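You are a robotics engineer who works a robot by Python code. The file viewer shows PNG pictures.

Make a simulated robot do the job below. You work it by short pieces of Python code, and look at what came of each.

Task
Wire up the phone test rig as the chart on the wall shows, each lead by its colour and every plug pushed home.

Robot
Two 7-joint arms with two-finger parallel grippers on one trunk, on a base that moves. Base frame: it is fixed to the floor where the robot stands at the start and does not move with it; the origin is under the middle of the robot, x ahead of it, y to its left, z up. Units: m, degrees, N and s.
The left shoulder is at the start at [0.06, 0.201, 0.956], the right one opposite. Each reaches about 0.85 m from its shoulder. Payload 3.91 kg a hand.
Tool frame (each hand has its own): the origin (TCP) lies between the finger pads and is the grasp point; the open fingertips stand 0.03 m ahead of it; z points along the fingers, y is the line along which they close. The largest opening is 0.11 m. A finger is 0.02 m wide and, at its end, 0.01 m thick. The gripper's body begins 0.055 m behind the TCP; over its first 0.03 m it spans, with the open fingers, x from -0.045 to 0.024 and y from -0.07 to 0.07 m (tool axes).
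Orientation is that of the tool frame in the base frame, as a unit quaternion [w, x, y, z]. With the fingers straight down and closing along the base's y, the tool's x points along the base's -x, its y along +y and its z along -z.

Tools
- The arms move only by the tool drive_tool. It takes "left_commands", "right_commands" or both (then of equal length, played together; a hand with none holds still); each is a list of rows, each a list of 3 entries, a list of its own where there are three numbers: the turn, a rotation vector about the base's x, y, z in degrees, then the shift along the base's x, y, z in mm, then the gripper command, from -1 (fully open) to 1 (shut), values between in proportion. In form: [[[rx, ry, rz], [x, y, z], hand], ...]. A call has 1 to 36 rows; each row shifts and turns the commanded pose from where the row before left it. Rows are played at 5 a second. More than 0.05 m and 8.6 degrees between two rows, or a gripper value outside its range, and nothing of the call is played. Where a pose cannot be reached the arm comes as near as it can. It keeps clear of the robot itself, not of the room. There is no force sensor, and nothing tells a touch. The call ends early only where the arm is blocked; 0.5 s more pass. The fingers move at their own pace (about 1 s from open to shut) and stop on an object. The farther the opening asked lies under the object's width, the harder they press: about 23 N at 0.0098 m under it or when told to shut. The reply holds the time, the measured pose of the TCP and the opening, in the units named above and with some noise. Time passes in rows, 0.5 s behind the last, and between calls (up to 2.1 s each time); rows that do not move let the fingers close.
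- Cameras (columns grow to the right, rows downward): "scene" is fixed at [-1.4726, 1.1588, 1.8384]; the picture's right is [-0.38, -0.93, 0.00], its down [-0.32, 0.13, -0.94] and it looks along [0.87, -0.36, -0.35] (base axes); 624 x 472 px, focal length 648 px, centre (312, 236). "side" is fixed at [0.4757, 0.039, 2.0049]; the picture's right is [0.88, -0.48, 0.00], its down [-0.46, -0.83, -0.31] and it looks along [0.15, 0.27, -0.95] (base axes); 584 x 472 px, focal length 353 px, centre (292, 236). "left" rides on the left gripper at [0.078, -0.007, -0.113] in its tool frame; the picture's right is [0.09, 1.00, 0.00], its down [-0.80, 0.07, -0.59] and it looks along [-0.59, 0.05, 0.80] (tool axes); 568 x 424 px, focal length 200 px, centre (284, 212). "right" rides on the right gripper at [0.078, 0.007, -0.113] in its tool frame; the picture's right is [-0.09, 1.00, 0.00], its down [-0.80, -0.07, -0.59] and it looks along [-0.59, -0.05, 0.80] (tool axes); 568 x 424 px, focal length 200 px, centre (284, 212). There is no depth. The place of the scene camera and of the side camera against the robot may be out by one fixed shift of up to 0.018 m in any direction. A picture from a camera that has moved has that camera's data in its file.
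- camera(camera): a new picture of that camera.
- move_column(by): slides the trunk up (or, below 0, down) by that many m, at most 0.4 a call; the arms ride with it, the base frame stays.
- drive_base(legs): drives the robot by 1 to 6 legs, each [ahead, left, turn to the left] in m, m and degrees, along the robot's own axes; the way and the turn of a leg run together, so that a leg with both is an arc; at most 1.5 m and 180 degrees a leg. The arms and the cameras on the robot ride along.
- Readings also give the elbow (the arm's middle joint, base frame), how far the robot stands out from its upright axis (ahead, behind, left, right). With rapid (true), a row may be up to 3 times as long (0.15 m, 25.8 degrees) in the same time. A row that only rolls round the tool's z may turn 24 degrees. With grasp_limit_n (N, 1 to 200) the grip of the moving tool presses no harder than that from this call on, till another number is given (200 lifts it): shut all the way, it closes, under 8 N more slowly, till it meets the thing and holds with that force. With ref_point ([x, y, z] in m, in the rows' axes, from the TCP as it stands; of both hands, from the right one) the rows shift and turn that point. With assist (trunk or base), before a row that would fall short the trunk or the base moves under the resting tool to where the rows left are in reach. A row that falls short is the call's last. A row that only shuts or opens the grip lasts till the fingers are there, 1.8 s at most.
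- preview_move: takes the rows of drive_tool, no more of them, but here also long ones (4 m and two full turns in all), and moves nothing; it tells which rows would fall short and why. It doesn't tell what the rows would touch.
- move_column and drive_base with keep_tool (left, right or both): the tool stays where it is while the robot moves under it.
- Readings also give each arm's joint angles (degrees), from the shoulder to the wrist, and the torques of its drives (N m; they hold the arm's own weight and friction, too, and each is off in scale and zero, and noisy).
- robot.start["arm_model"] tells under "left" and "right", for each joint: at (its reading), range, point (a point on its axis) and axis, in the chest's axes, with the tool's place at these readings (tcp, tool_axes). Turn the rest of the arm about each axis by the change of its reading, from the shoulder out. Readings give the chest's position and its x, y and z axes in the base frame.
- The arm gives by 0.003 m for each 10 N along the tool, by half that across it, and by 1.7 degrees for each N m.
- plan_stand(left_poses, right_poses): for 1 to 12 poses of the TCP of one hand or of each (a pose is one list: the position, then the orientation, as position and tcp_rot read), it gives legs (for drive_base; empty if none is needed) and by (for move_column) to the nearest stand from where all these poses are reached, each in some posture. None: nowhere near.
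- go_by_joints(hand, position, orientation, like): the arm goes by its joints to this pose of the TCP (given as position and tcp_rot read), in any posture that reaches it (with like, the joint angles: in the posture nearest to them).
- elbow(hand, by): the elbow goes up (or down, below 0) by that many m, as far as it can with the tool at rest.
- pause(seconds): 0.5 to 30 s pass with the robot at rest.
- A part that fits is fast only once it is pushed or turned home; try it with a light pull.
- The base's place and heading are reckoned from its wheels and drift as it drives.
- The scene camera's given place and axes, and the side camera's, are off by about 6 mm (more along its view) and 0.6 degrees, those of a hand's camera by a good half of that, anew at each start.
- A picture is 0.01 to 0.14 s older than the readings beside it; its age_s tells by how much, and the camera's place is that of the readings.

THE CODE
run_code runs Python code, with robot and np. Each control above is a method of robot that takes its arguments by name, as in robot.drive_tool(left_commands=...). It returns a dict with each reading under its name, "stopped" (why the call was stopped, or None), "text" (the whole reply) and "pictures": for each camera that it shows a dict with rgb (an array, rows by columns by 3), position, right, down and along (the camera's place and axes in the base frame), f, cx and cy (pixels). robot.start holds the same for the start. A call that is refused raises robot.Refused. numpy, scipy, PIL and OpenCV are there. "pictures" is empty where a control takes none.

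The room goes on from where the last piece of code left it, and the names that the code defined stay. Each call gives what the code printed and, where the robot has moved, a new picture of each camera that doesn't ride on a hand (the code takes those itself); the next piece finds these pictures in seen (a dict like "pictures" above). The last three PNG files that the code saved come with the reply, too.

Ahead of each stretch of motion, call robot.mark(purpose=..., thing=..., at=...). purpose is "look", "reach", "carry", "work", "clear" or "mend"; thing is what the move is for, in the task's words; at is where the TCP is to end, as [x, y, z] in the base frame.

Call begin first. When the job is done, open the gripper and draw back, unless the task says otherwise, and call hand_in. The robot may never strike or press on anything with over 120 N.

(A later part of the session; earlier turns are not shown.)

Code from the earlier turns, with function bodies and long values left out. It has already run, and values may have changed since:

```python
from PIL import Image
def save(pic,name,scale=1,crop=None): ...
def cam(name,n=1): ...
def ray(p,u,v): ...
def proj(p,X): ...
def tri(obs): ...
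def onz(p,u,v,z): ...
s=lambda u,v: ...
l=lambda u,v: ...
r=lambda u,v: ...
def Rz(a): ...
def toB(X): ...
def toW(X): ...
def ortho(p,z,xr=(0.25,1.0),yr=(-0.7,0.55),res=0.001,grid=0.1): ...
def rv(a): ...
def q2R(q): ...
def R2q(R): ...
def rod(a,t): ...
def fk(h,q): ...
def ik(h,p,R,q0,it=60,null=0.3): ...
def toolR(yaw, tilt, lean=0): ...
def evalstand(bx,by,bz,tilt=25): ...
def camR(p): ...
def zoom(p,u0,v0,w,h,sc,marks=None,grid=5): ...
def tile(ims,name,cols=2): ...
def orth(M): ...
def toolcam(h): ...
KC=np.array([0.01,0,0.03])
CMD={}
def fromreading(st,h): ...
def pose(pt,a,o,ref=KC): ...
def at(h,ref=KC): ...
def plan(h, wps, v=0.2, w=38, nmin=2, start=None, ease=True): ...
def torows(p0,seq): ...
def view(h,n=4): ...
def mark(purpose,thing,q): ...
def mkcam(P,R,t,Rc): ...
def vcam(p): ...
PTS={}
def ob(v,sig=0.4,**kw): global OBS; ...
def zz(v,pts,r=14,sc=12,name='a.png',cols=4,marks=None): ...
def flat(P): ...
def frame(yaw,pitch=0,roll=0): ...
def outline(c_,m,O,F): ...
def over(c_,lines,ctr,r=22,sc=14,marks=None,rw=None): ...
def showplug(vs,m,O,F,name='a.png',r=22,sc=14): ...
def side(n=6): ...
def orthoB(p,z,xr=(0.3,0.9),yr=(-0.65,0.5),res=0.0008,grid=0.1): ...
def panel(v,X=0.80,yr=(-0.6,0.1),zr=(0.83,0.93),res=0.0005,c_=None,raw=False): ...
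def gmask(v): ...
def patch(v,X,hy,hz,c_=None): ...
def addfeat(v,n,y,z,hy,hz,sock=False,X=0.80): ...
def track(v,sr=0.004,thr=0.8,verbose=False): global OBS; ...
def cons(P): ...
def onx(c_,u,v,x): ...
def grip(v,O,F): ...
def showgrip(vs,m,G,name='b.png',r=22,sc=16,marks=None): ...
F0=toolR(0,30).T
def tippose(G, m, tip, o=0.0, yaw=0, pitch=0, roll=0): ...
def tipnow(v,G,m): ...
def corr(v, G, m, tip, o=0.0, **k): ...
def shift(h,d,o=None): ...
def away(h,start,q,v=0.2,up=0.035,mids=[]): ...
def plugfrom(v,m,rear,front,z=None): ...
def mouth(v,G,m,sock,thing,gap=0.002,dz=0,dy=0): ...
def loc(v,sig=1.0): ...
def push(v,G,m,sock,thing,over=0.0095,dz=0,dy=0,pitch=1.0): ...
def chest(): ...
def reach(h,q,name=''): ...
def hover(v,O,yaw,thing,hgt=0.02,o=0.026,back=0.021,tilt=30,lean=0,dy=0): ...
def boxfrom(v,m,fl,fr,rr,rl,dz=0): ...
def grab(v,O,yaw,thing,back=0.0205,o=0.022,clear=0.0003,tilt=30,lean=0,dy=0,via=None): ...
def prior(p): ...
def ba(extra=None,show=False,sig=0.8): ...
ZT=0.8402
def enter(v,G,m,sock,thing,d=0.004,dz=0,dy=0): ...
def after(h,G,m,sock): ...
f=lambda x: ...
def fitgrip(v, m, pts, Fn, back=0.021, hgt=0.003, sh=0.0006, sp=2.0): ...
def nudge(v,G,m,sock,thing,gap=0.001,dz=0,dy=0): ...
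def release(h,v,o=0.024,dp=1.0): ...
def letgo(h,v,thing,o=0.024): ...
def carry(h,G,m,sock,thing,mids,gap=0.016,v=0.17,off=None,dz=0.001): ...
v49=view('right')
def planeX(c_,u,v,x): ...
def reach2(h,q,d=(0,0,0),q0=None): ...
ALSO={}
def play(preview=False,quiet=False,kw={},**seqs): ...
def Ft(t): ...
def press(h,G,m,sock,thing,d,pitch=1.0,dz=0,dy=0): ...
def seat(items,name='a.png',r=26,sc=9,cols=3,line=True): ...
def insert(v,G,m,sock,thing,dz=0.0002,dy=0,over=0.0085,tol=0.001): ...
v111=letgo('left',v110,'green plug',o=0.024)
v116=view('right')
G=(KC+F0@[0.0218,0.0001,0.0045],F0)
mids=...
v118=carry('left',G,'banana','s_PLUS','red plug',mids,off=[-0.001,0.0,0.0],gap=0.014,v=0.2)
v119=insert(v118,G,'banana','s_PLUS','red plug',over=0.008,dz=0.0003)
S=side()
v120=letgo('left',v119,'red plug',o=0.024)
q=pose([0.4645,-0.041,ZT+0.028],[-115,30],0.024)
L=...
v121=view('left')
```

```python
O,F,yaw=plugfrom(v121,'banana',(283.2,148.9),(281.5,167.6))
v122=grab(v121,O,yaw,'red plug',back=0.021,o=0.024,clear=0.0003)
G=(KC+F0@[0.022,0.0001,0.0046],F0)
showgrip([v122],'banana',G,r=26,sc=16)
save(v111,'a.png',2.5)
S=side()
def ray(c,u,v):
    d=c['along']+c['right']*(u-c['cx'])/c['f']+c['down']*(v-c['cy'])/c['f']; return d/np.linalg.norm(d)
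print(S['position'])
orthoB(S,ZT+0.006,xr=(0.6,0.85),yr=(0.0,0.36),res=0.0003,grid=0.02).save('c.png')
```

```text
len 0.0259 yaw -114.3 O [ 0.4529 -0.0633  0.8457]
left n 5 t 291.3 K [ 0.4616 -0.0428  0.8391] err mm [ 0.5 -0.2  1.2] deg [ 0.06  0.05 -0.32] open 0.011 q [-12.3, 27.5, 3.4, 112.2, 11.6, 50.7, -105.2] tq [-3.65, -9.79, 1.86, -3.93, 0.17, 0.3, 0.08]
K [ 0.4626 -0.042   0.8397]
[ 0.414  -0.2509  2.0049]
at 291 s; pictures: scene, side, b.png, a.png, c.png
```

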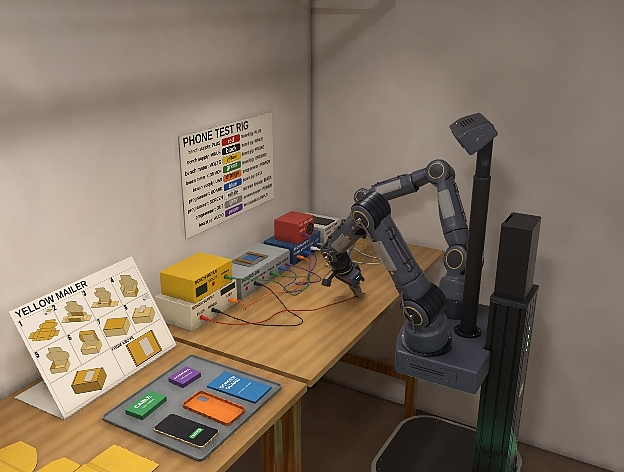

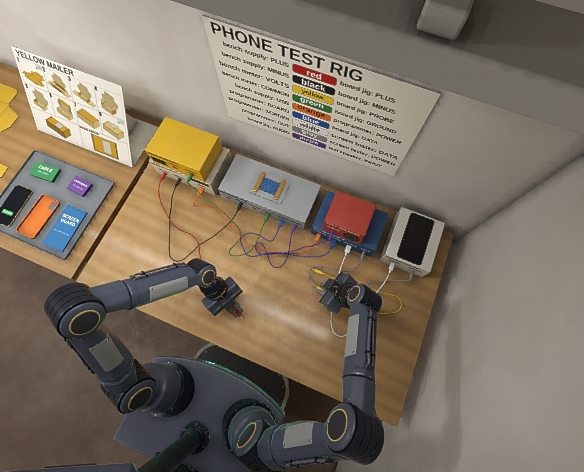

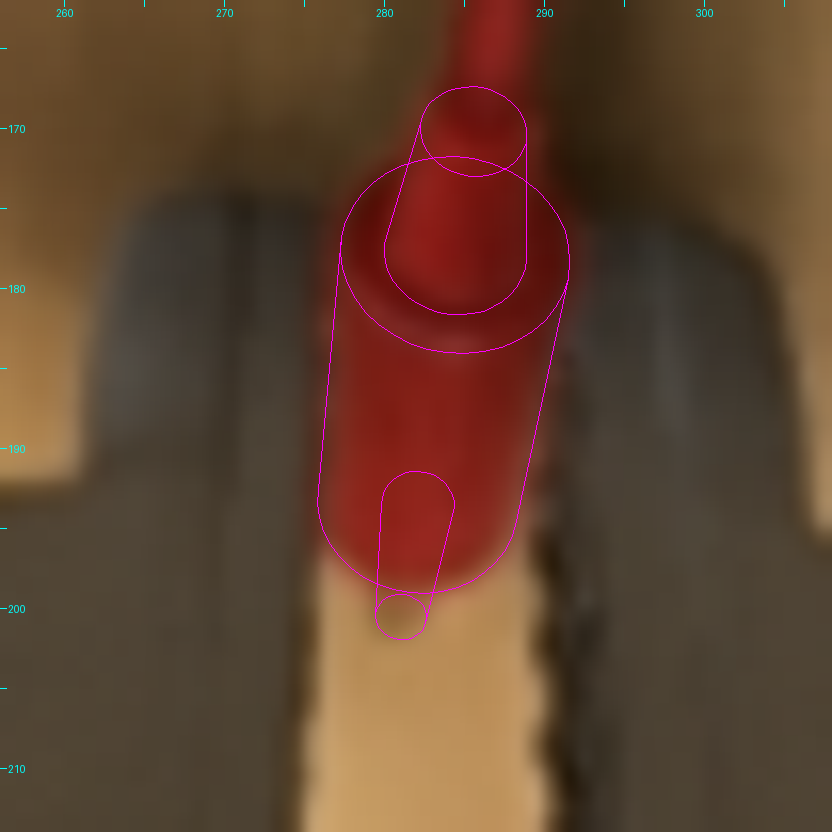

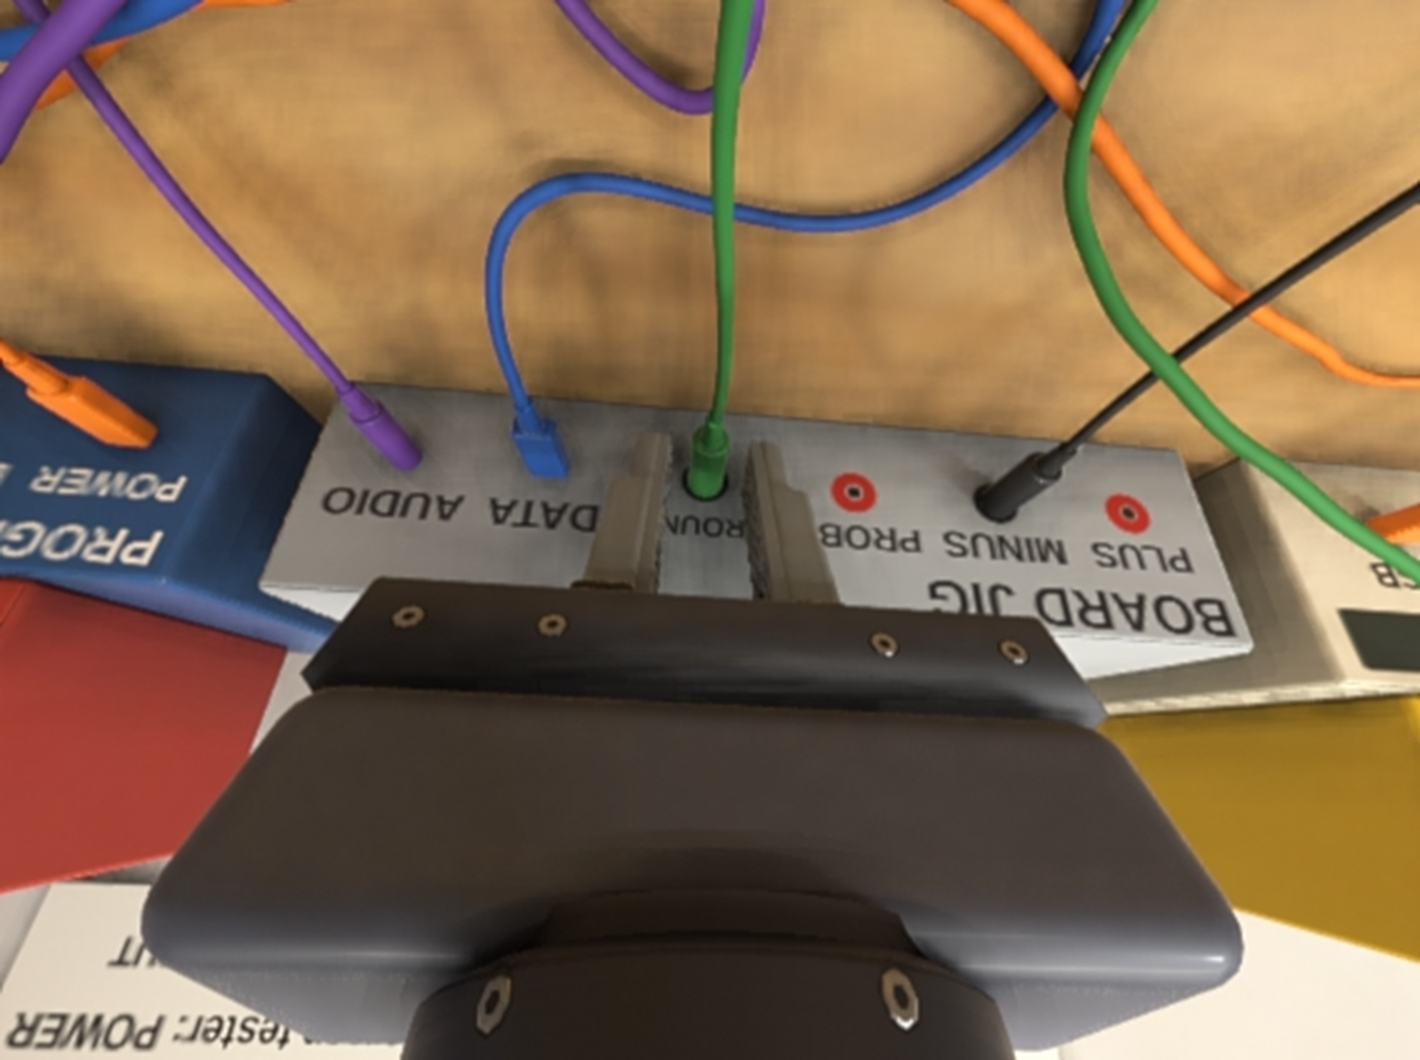

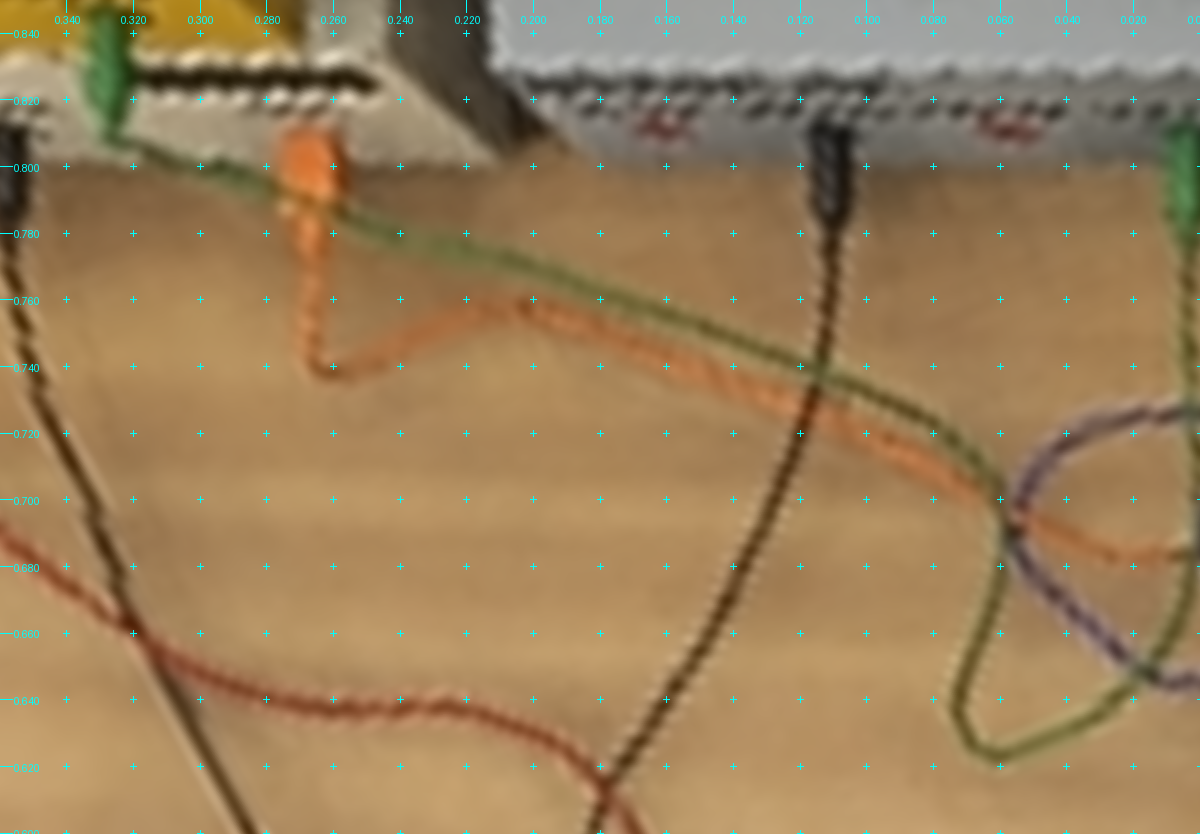

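```python
c=vcam(v111)
Cs=S['position']
side_pts=np.array([[0.808,0.327],[0.793,0.28],[0.777,0.235],[0.768,0.2],[0.755,0.16],[0.739,0.12],[0.727,0.09],[0.715,0.07],[0.70,0.061],[0.68,0.06],[0.66,0.066],[0.64,0.072]])-[0,0.005]
curve=np.array([(1150,0),(1105,60),(1080,140),(1076,200),(1095,270),(1135,335),(1200,408),(1280,478),(1360,535),(1420,575)])/2.5
from scipy.interpolate import interp1d
t=np.linspace(0,1,400); cv=interp1d(np.linspace(0,1,len(curve)),curve,axis=0)(t)
for p in side_pts:
    P0=np.r_[p,ZT+0.006]; zs=np.linspace(0.84,0.99,300); Ps=P0+(Cs-P0)*((zs-P0[2])/(Cs[2]-P0[2]))[:,None]
    d=np.linalg.norm(proj(c,Ps)[:,None]-cv[None],axis=2).min(1); k=d.argmin(); print(p,Ps[k].round(4),d[k].round(1))
```

```text
[0.808 0.322] [0.8077 0.3216 0.847 ] 44.2
[0.793 0.275] [0.7855 0.2646 0.8691] 36.0
[0.777 0.23 ] [0.7639 0.2126 0.8882] 28.1
[0.768 0.195] [0.7503 0.1727 0.9042] 12.5
[0.755 0.155] [0.7357 0.132  0.9117] 0.3
[0.739 0.115] [0.7223 0.0962 0.9057] 0.1
[0.727 0.085] [0.7154 0.0725 0.8892] 0.3
[0.715 0.065] [0.7127 0.0626 0.8551] 0.0
[0.7   0.056] [0.7014 0.0575 0.8405] 0.1
[0.68  0.055] [0.6814 0.0566 0.84  ] 12.6
[0.66  0.061] [0.6613 0.0627 0.84  ] 131.0
[0.64  0.067] [0.612  0.0275 0.99  ] 345.4
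at 291 s; pictures: none, as the robot has not moved
```

```python
G=(KC+F0@[0.022,0.0001,0.0045],F0)
mids=[dict(pose([0.475,-0.04,0.882],[-104,30],0),v=0.13),pose([0.56,0.03,0.935],[-55,30],0),pose([0.655,0.128,0.908],[-12,30],0),dict(pose([0.705,0.146,0.878],[-1,30],0),v=0.13)]
v123=carry('left',G,'banana','j_PLUS','red plug',mids,off=[-0.0003,-0.0005,0.0003],gap=0.014,v=0.2)
```

```text
every row is in reach
left n 20 t 296.2 K [0.7522 0.1467 0.8659] err mm [ 0.7 -0.8  0.2] deg [ 0.1   0.27 -0.08] open 0.011 q [-19.8, 41.1, -28.7, 80.2, -0.3, 31.8, -2.9] tq [-5.79, -13.97, -0.15, -6.56, -0.16, -0.54, 0.07]
feats 15 tip-socket mm [-14.58   0.33   0.02] ang [-0.08 -0.32  0.04]
at 296 s; pictures: scene, side, b.png, a.png
```

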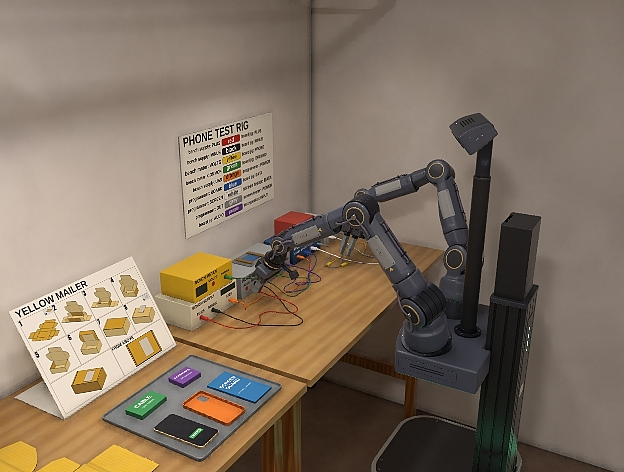

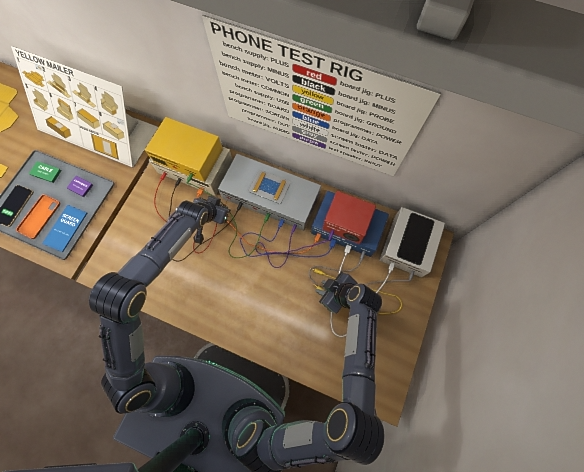

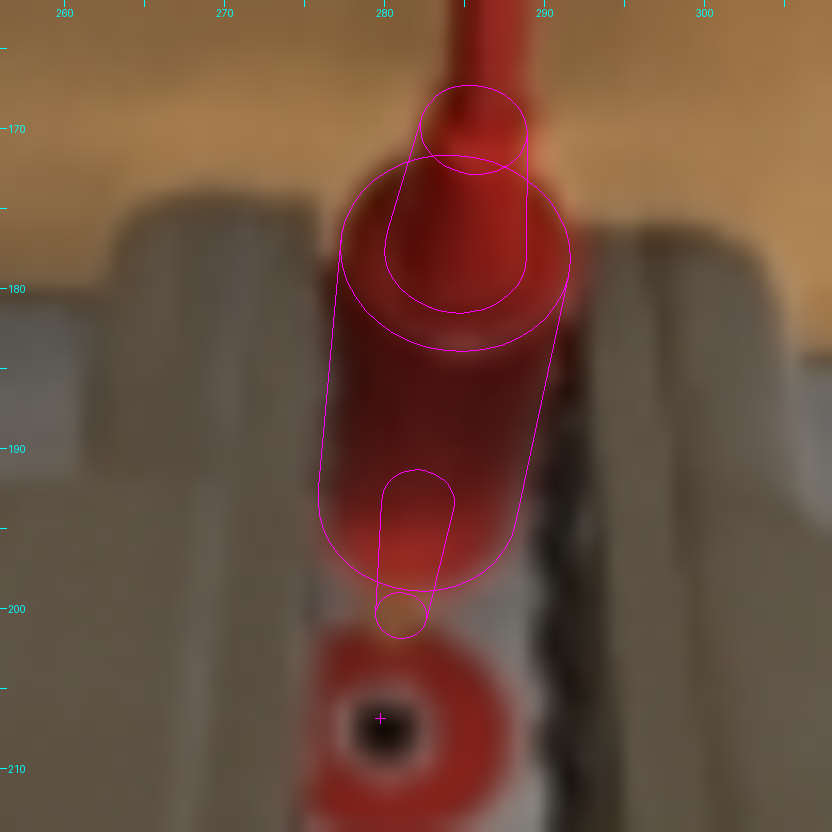

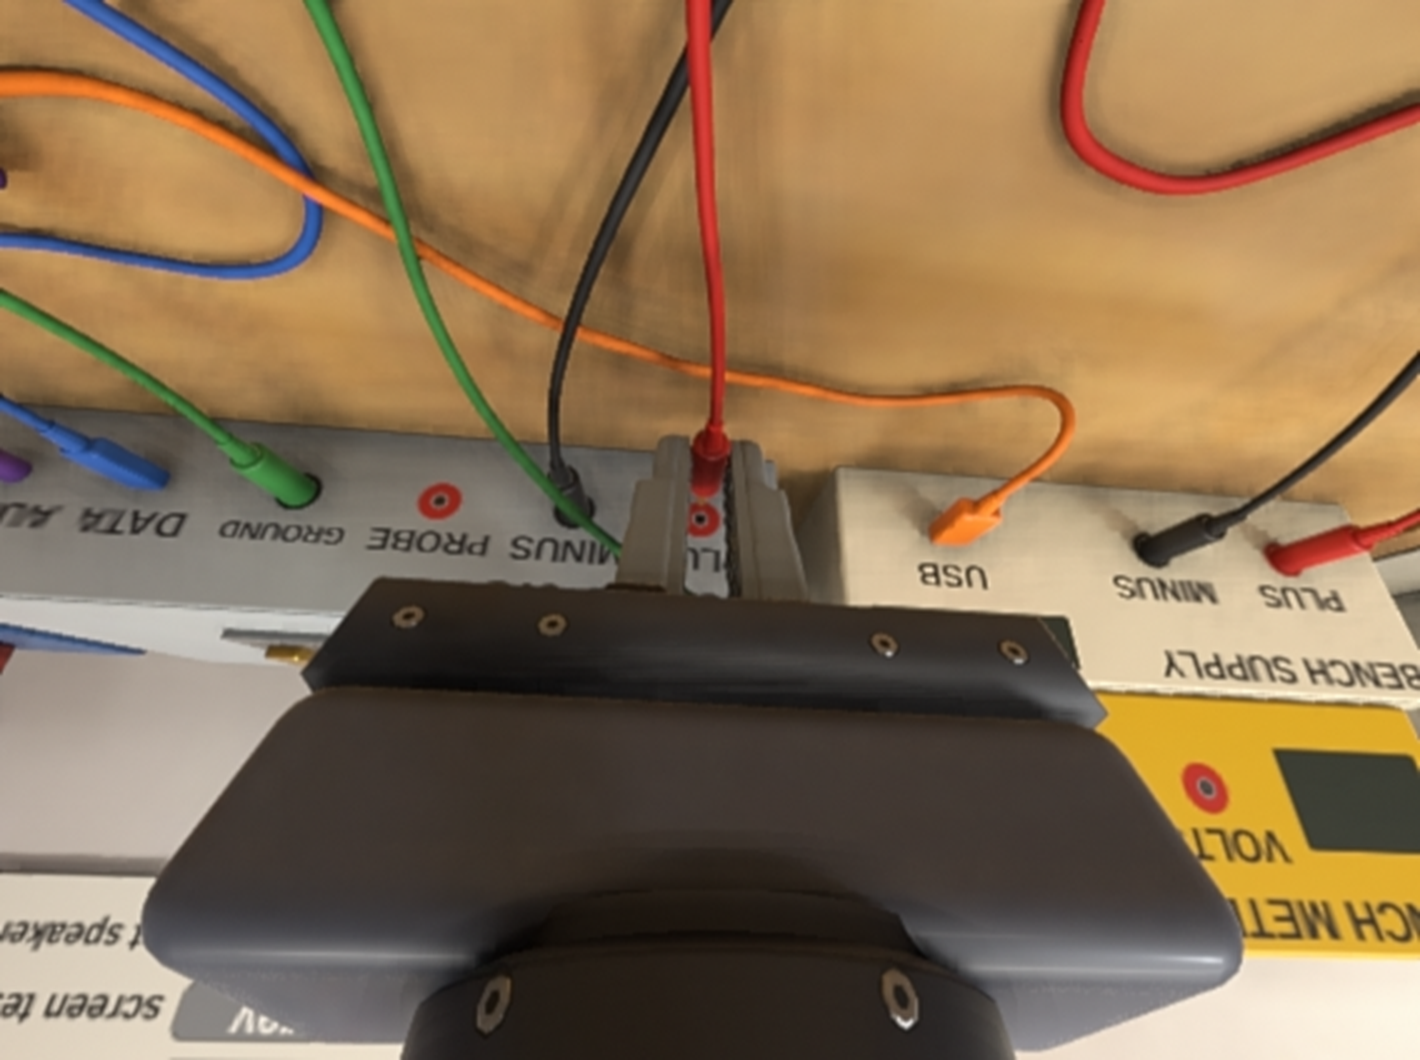

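```python
PTS['j_PLUS']=np.array([0.8019,0.1466,0.8704])
v124=insert(v123,G,'banana','j_PLUS','red plug',over=0.008,dz=0.0003)
save(v124,'a.png',2)
zoom(v116,255,110,60,60,14).save('c.png')
```

```text
left n 3 t 297.3 K [0.7638 0.1467 0.8665] err mm [ 0.1 -1.5 -0.3] deg [ 0.1   0.27 -0.08] open 0.011 q [-18.9, 42.6, -28.1, 77.1, 0.0, 33.3, -3.1] tq [-6.25, -14.77, -0.36, -6.79, -0.25, -0.63, 0.14]
feats 15 tip-socket mm [-3.1   0.31 -0.45] ang [-0.08 -0.31  0.05]
left n 6 t 298.7 K [0.7889 0.1465 0.8669] err mm [-7.1 -0.5  0.6] deg [-0.14  1.24 -0.14] open 0.0109 q [-17.2, 45.3, -27.1, 71.9, 0.7, 35.6, -3.4] tq [-6.57, -16.18, 0.59, -12.17, 0.09, -3.67, 0.01]
feats 14 rms 0.13 tip-socket mm [13.98  0.23  0.22] ang [-0.03 -0.35 -0.13] give mm [-8.3  0.4 -0.4]
at 299 s; pictures: scene, side, b.png, a.png, c.png
```

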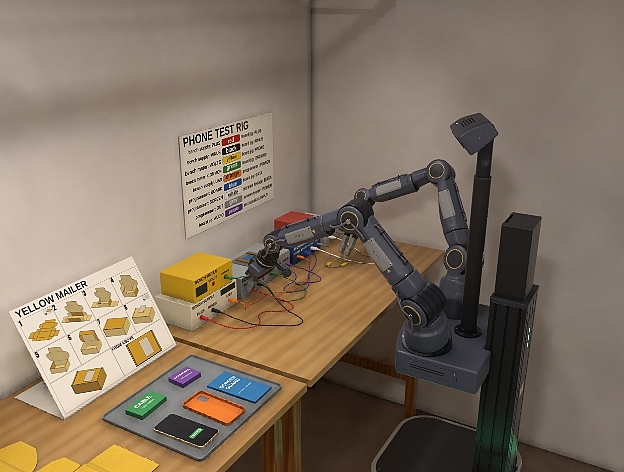

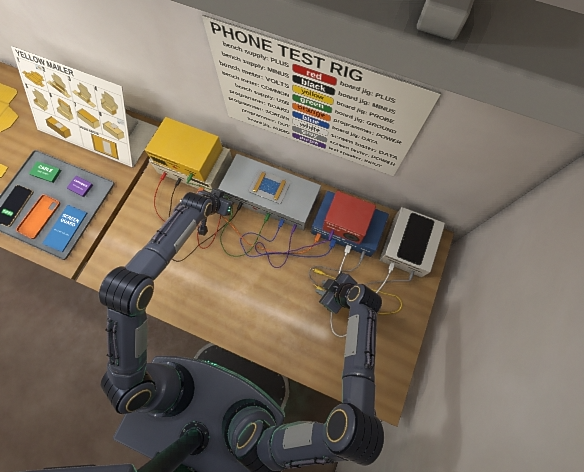

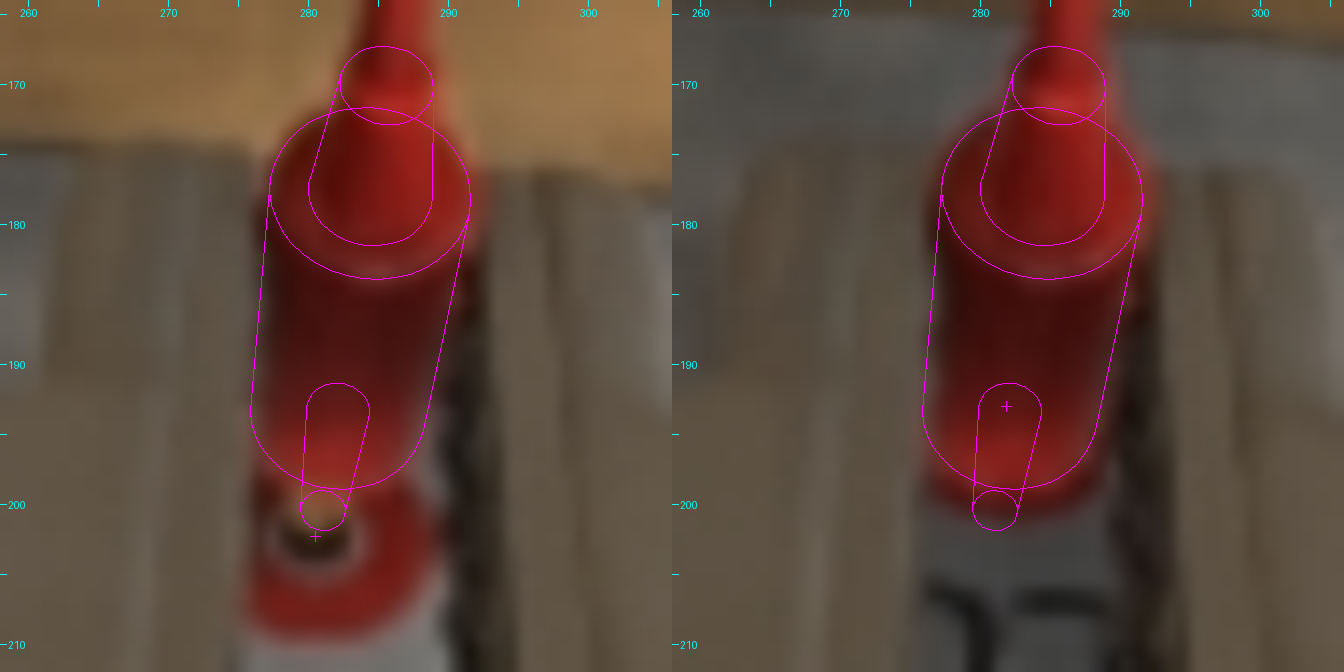

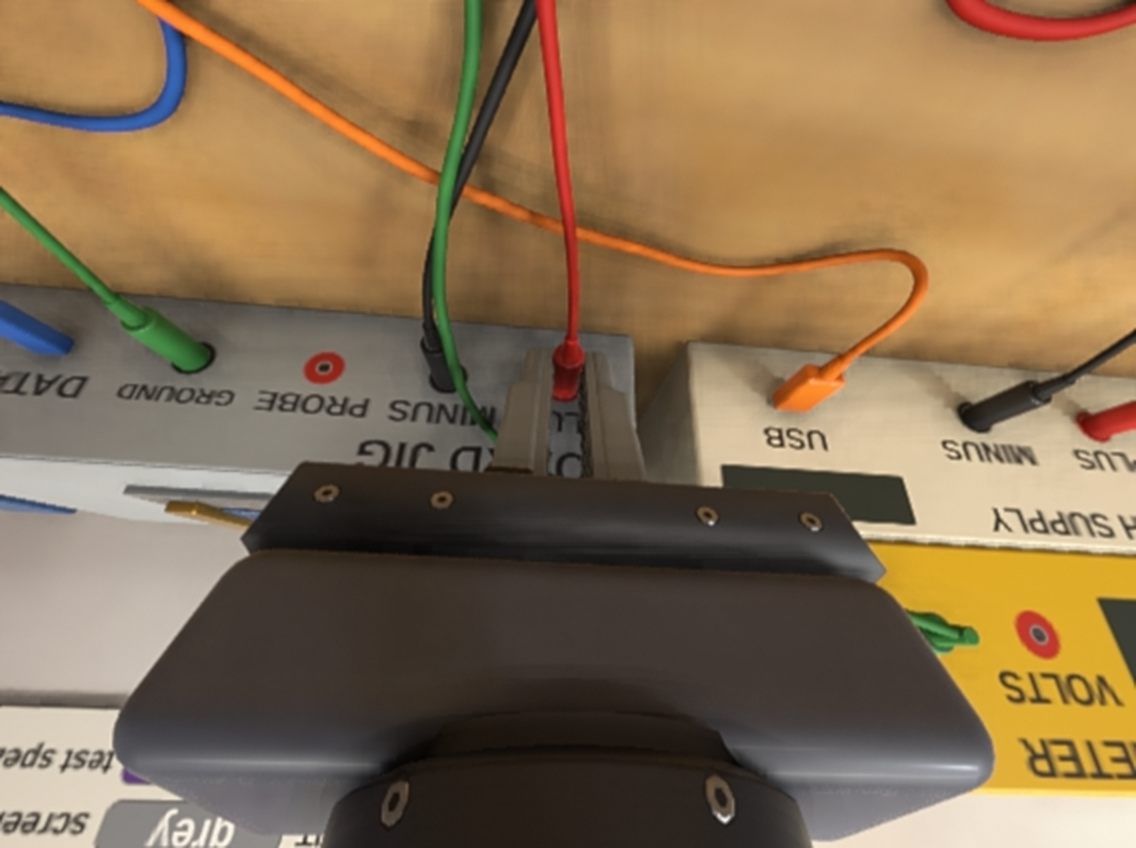

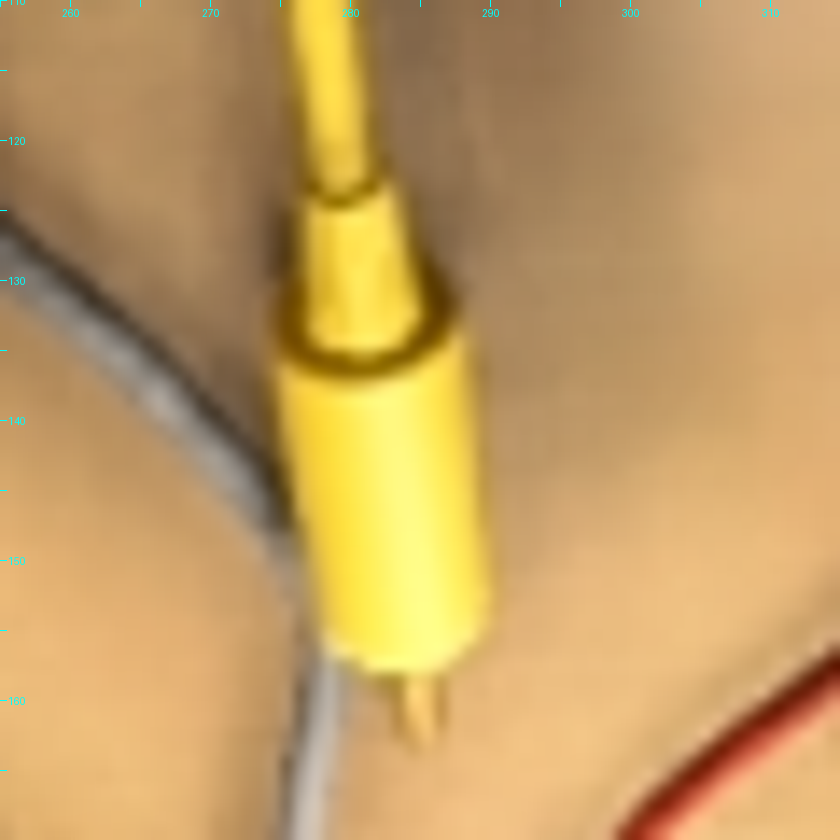

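```python
v125=letgo('left',v124,'red plug',o=0.022)
wait=pose([0.56,0.35,0.96],[35,30],0.024)
K=at('left')
ALSO['left']=plan('left',[dict(pose(K+[-0.035,0,0.018],[0,30],0.022),v=0.1),pose([0.68,0.16,0.92],[4,30],0.024),pose([0.60,0.27,0.96],[22,30],0.024),wait],v=0.2)
O,F,yaw=plugfrom(v116,'banana',(281.1,132.6),(284,153.8))
v126=grab(v116,O,yaw,'yellow plug',back=0.0265,o=0.02,clear=0.0008,dy=0.0022)
G=(KC+F0@[0.027,0.0,0.0045],F0)
showgrip([v126],'banana',G,r=26,sc=16); save(v126,'a.png',2)
seat([(v125,'j_PLUS','banana'),(v123,'s_PLUS','banana'),(v123,'j_GROUND','banana'),(v123,'s_MINUS','banana')],'c.png',sc=10,r=30,cols=2)
```

```text
Traceback (most recent call last):
  File "code148", line 5, in <module>
    O,F,yaw=plugfrom(v116,'banana',(281.1,132.6),(284,153.8))
            ~~~~~~~~^^^^^^^^^^^^^^^^^^^^^^^^^^^^^^^^^^^^^^^^^
  File "code31", line 3, in plugfrom
    c_=vcam(v); z=z or ZT+MOD[m]['r']; a_=onz(c_,*rear,z); b_=onz(c_,*front,z); d_=b_-a_; yaw=np.degrees(np.arctan2(d_[1],d_[0])); F=frame(yaw)
                                          ~~~^^^^^^^^^^^^
  File "code3", line 19, in onz
    o,d=ray(p,u,v);return o+d*(z-o[2])/d[2]
    ^^^
ValueError: too many values to unpack (expected 2)
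at 300 s; pictures: scene, side
```

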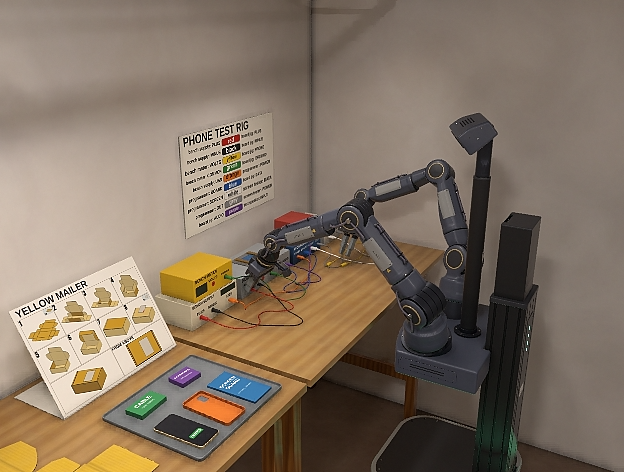

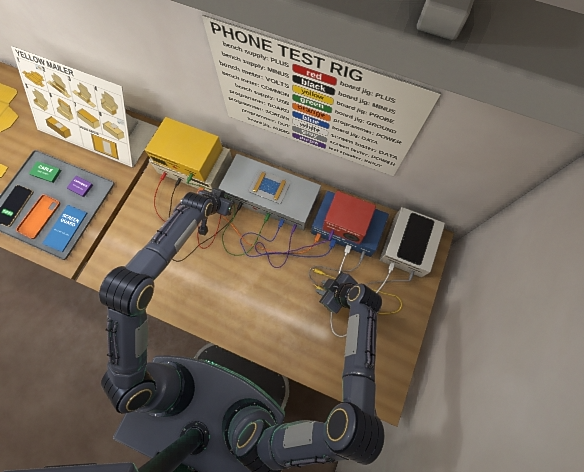

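```python
def ray(c,u,v):
    d=c['along']+c['right']*(u-c['cx'])/c['f']+c['down']*(v-c['cy'])/c['f']; return np.array(c['position']),d/np.linalg.norm(d)
print(onz(vcam(v49),320,136,0.848))
v126=view('right'); print(track(v126)); loc(v126)
O,F,yaw=plugfrom(v126,'banana',(281.1,132.6),(284,153.8))
showplug([v116,v126],'banana',O,F,name='b.png',r=26,sc=12)
seat([(v125,'j_PLUS','banana'),(v123,'s_PLUS','banana'),(v123,'j_GROUND','banana'),(v123,'s_MINUS','banana')],'c.png',sc=10,r=30,cols=2)
print(list(ALSO))
```

```text
[ 0.6688 -0.1884  0.848 ]
6
len 0.0262 yaw 76.5 O [ 0.6352 -0.2585  0.8457]
['left']
at 300 s; pictures: b.png, c.png
```

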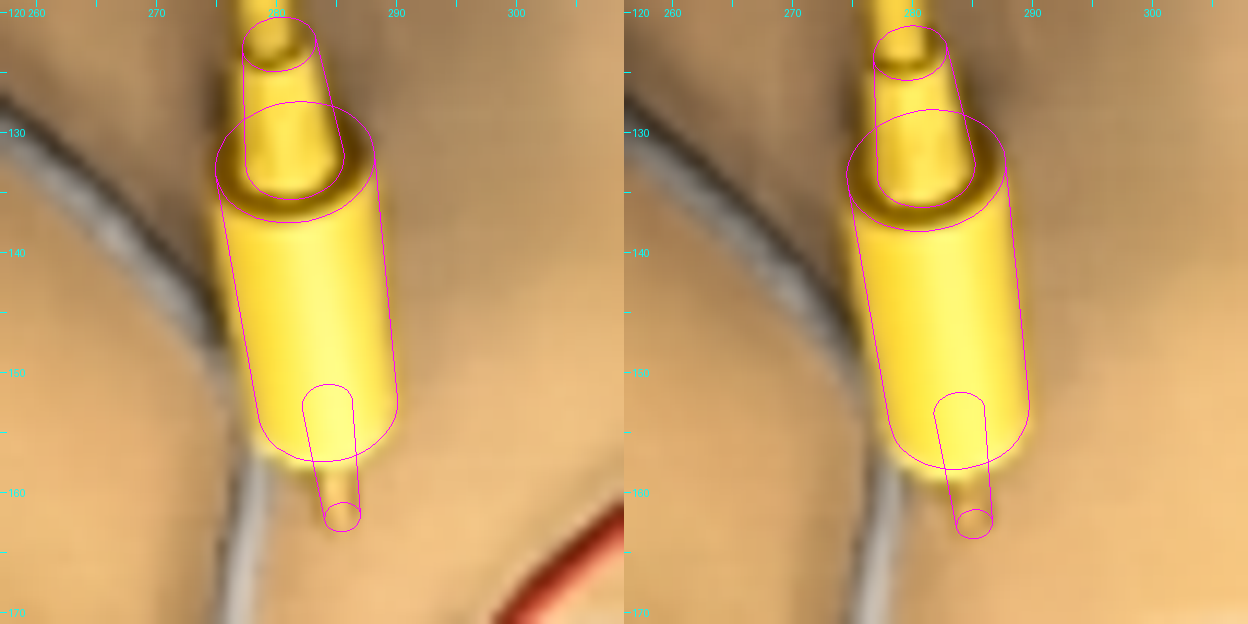

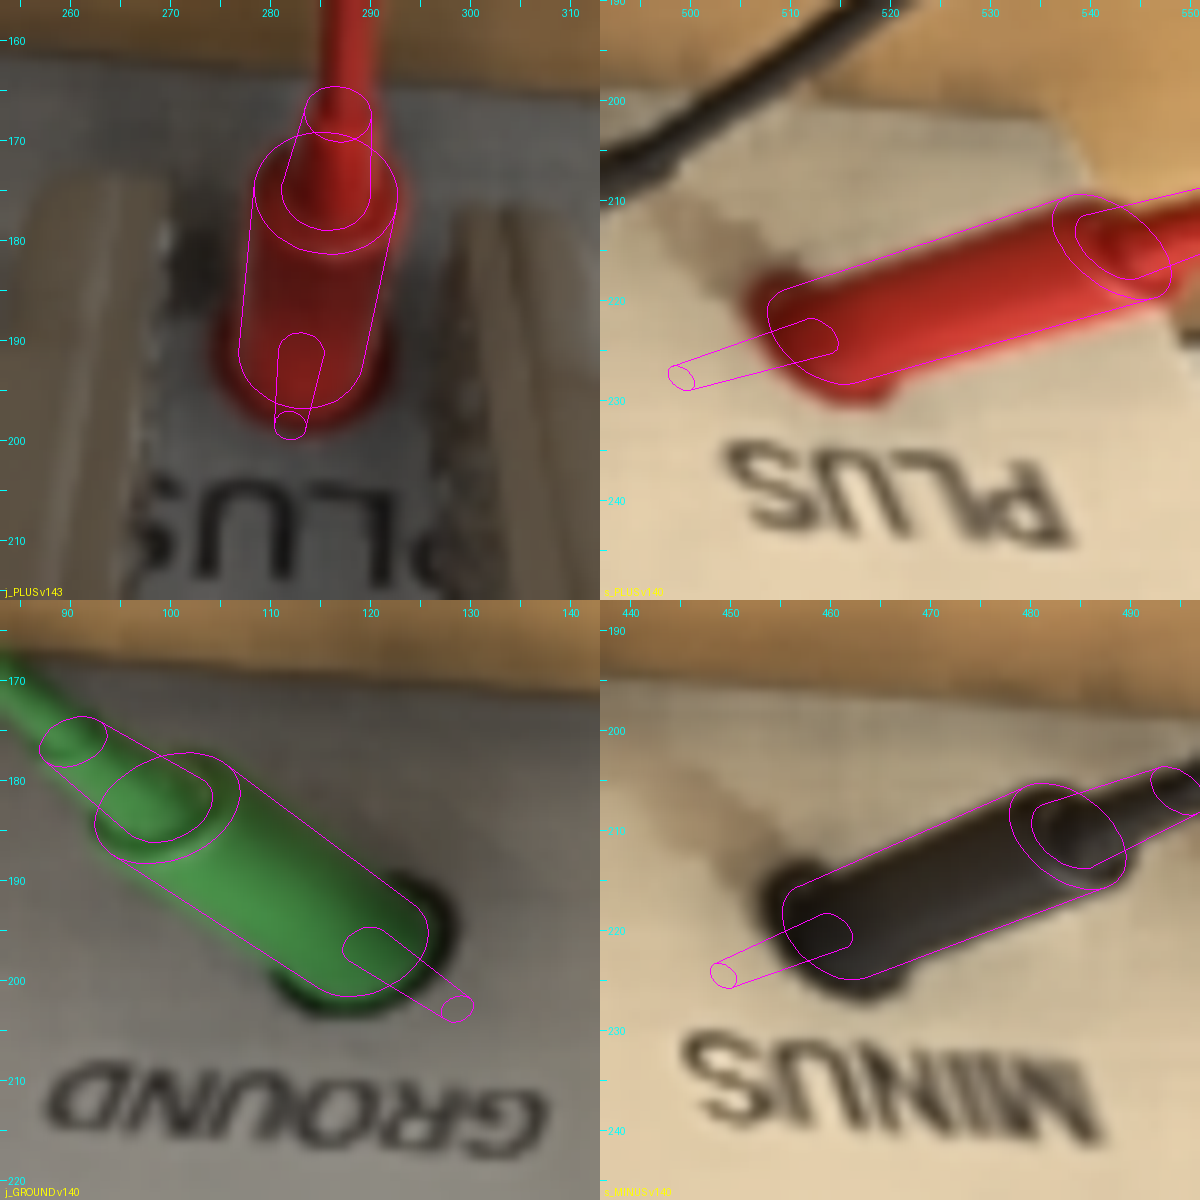

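```python
O=np.array([0.6352,-0.2578,0.8457])
v127=grab(v126,O,yaw,'yellow plug',back=0.026,o=0.02,clear=0.0006,dy=0.0022)
G=(KC+F0@[0.0265,0.0,0.0045],F0)
showgrip([v127],'banana',G,r=26,sc=16); save(v127,'a.png',2)
S=side(); orthoB(S,ZT+0.006,xr=(0.38,0.85),yr=(-0.6,0.45),res=0.0007,grid=0.05).save('c.png')
```

```text
right n 11 t 302.8 K [ 0.6264 -0.2802  0.843 ] err mm [-0.9  0.6 -0.7] deg [-0.08  0.1   0.16] open 0.0106 q [20.4, 32.5, 16.8, 90.0, 1.0, 52.8, -84.8] tq [-3.64, -18.2, 4.12, -4.51, 0.36, 0.07, -0.07]
left n 11 t 302.8 K [0.56 0.35 0.96] err mm [-0.5 -1.3 -0.2] deg [-0.    0.1  -0.31] open 0.0234 q [-43.2, 6.8, -63.1, 102.0, -28.6, 41.2, 28.4] tq [-2.39, -0.76, 1.24, -6.85, -0.31, -0.54, 0.09]
K [ 0.6269 -0.2829  0.8428]
at 303 s; pictures: scene, side, b.png, a.png, c.png
```

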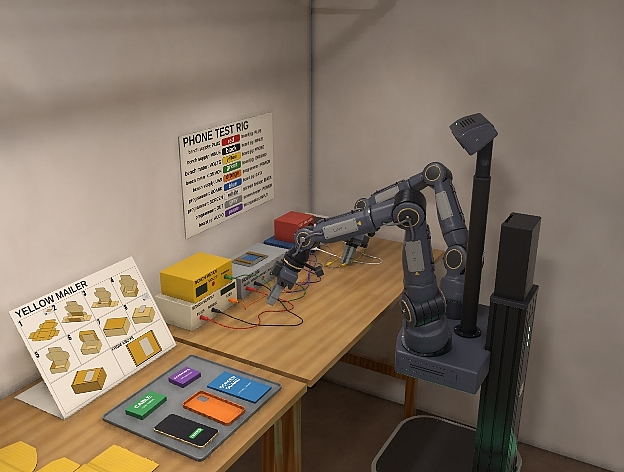

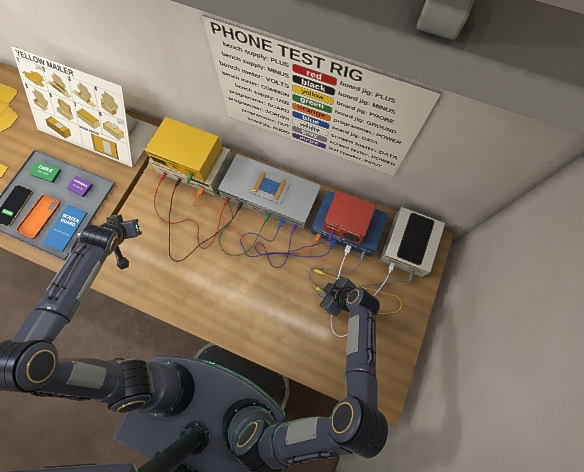

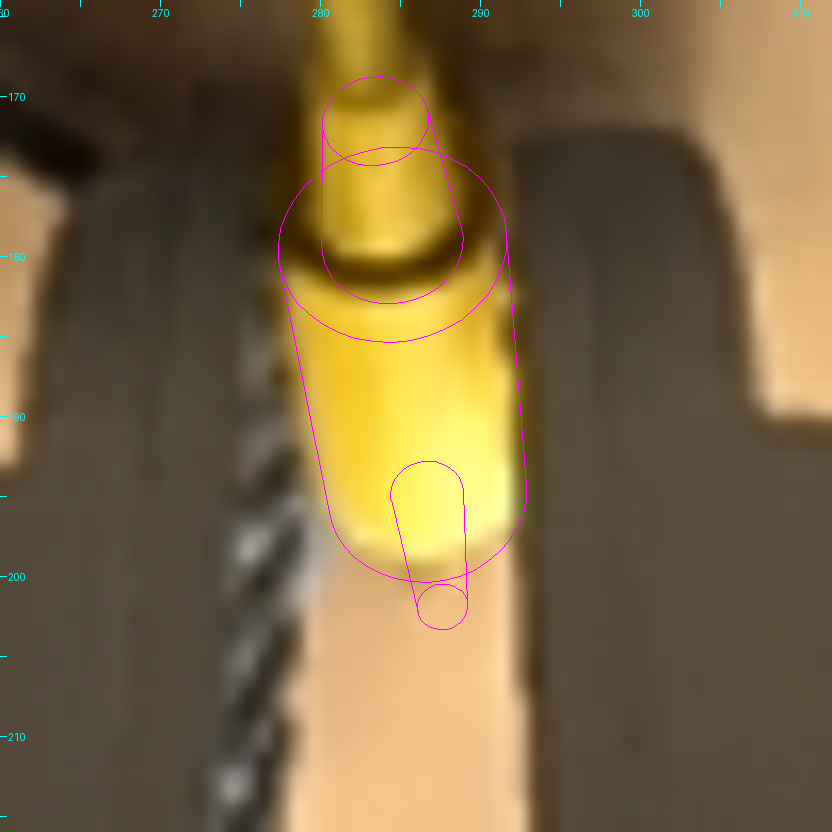

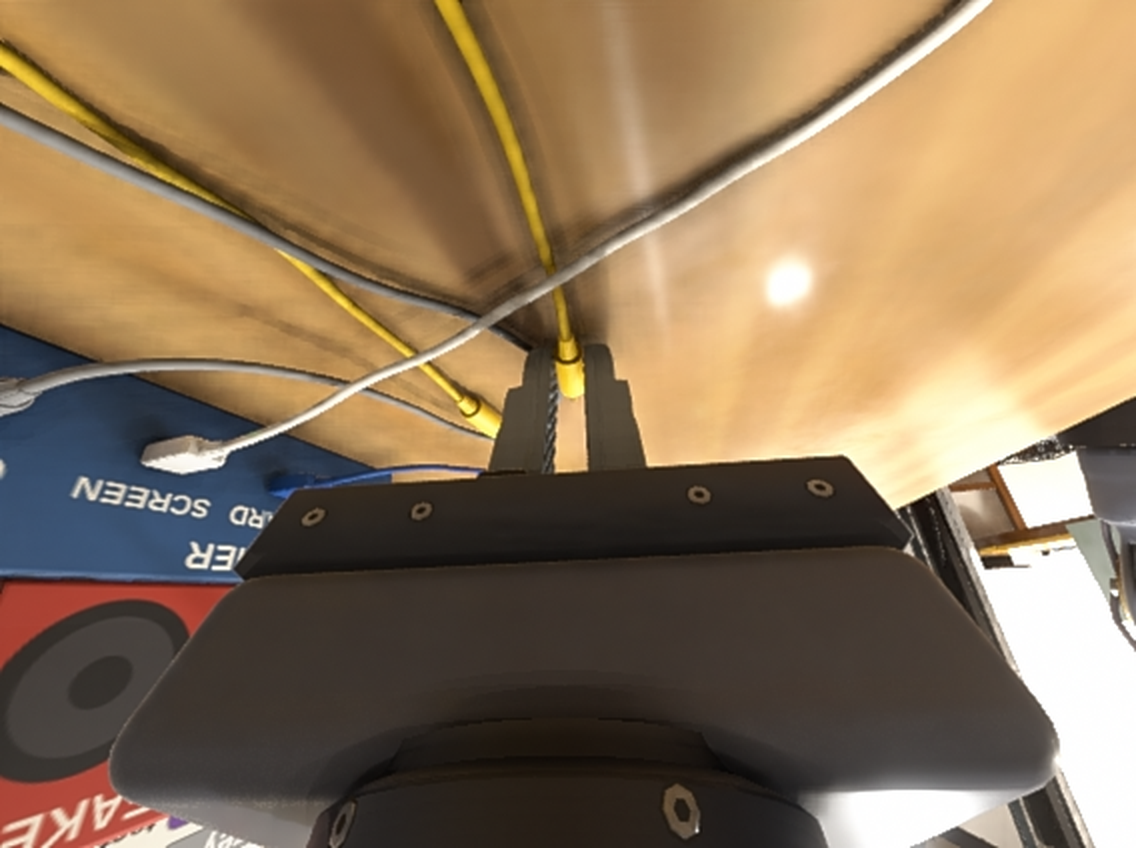

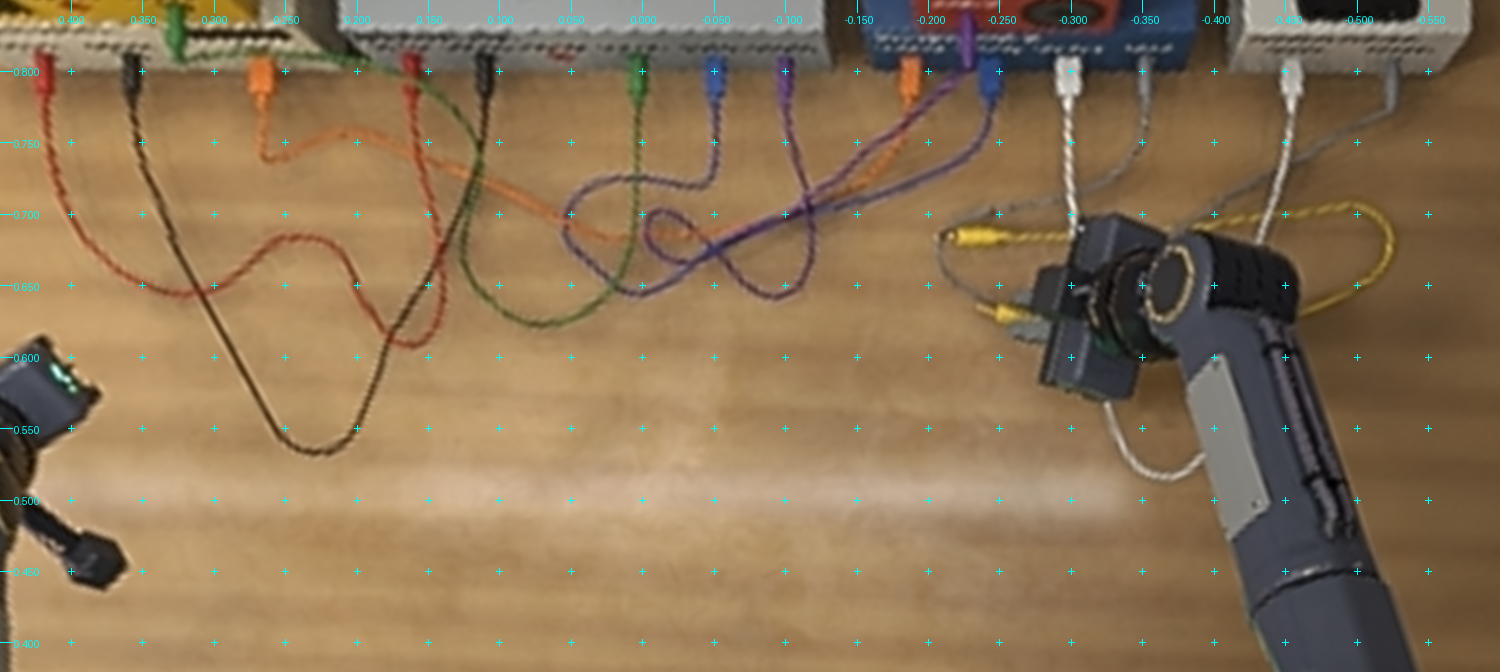

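```python
S=side(); orthoB(S,ZT+0.006,(0.33,0.86),(-0.62,0.5),0.0008,0.1).save('a.png')
v=view('right'); save(v,'b.png',2.5)
print(S.keys())
```

```text
dict_keys(['position', 'right', 'down', 'along', 'f', 'cx', 'cy', 'age_s', 'rgb'])
at 303 s; pictures: a.png, b.png
```

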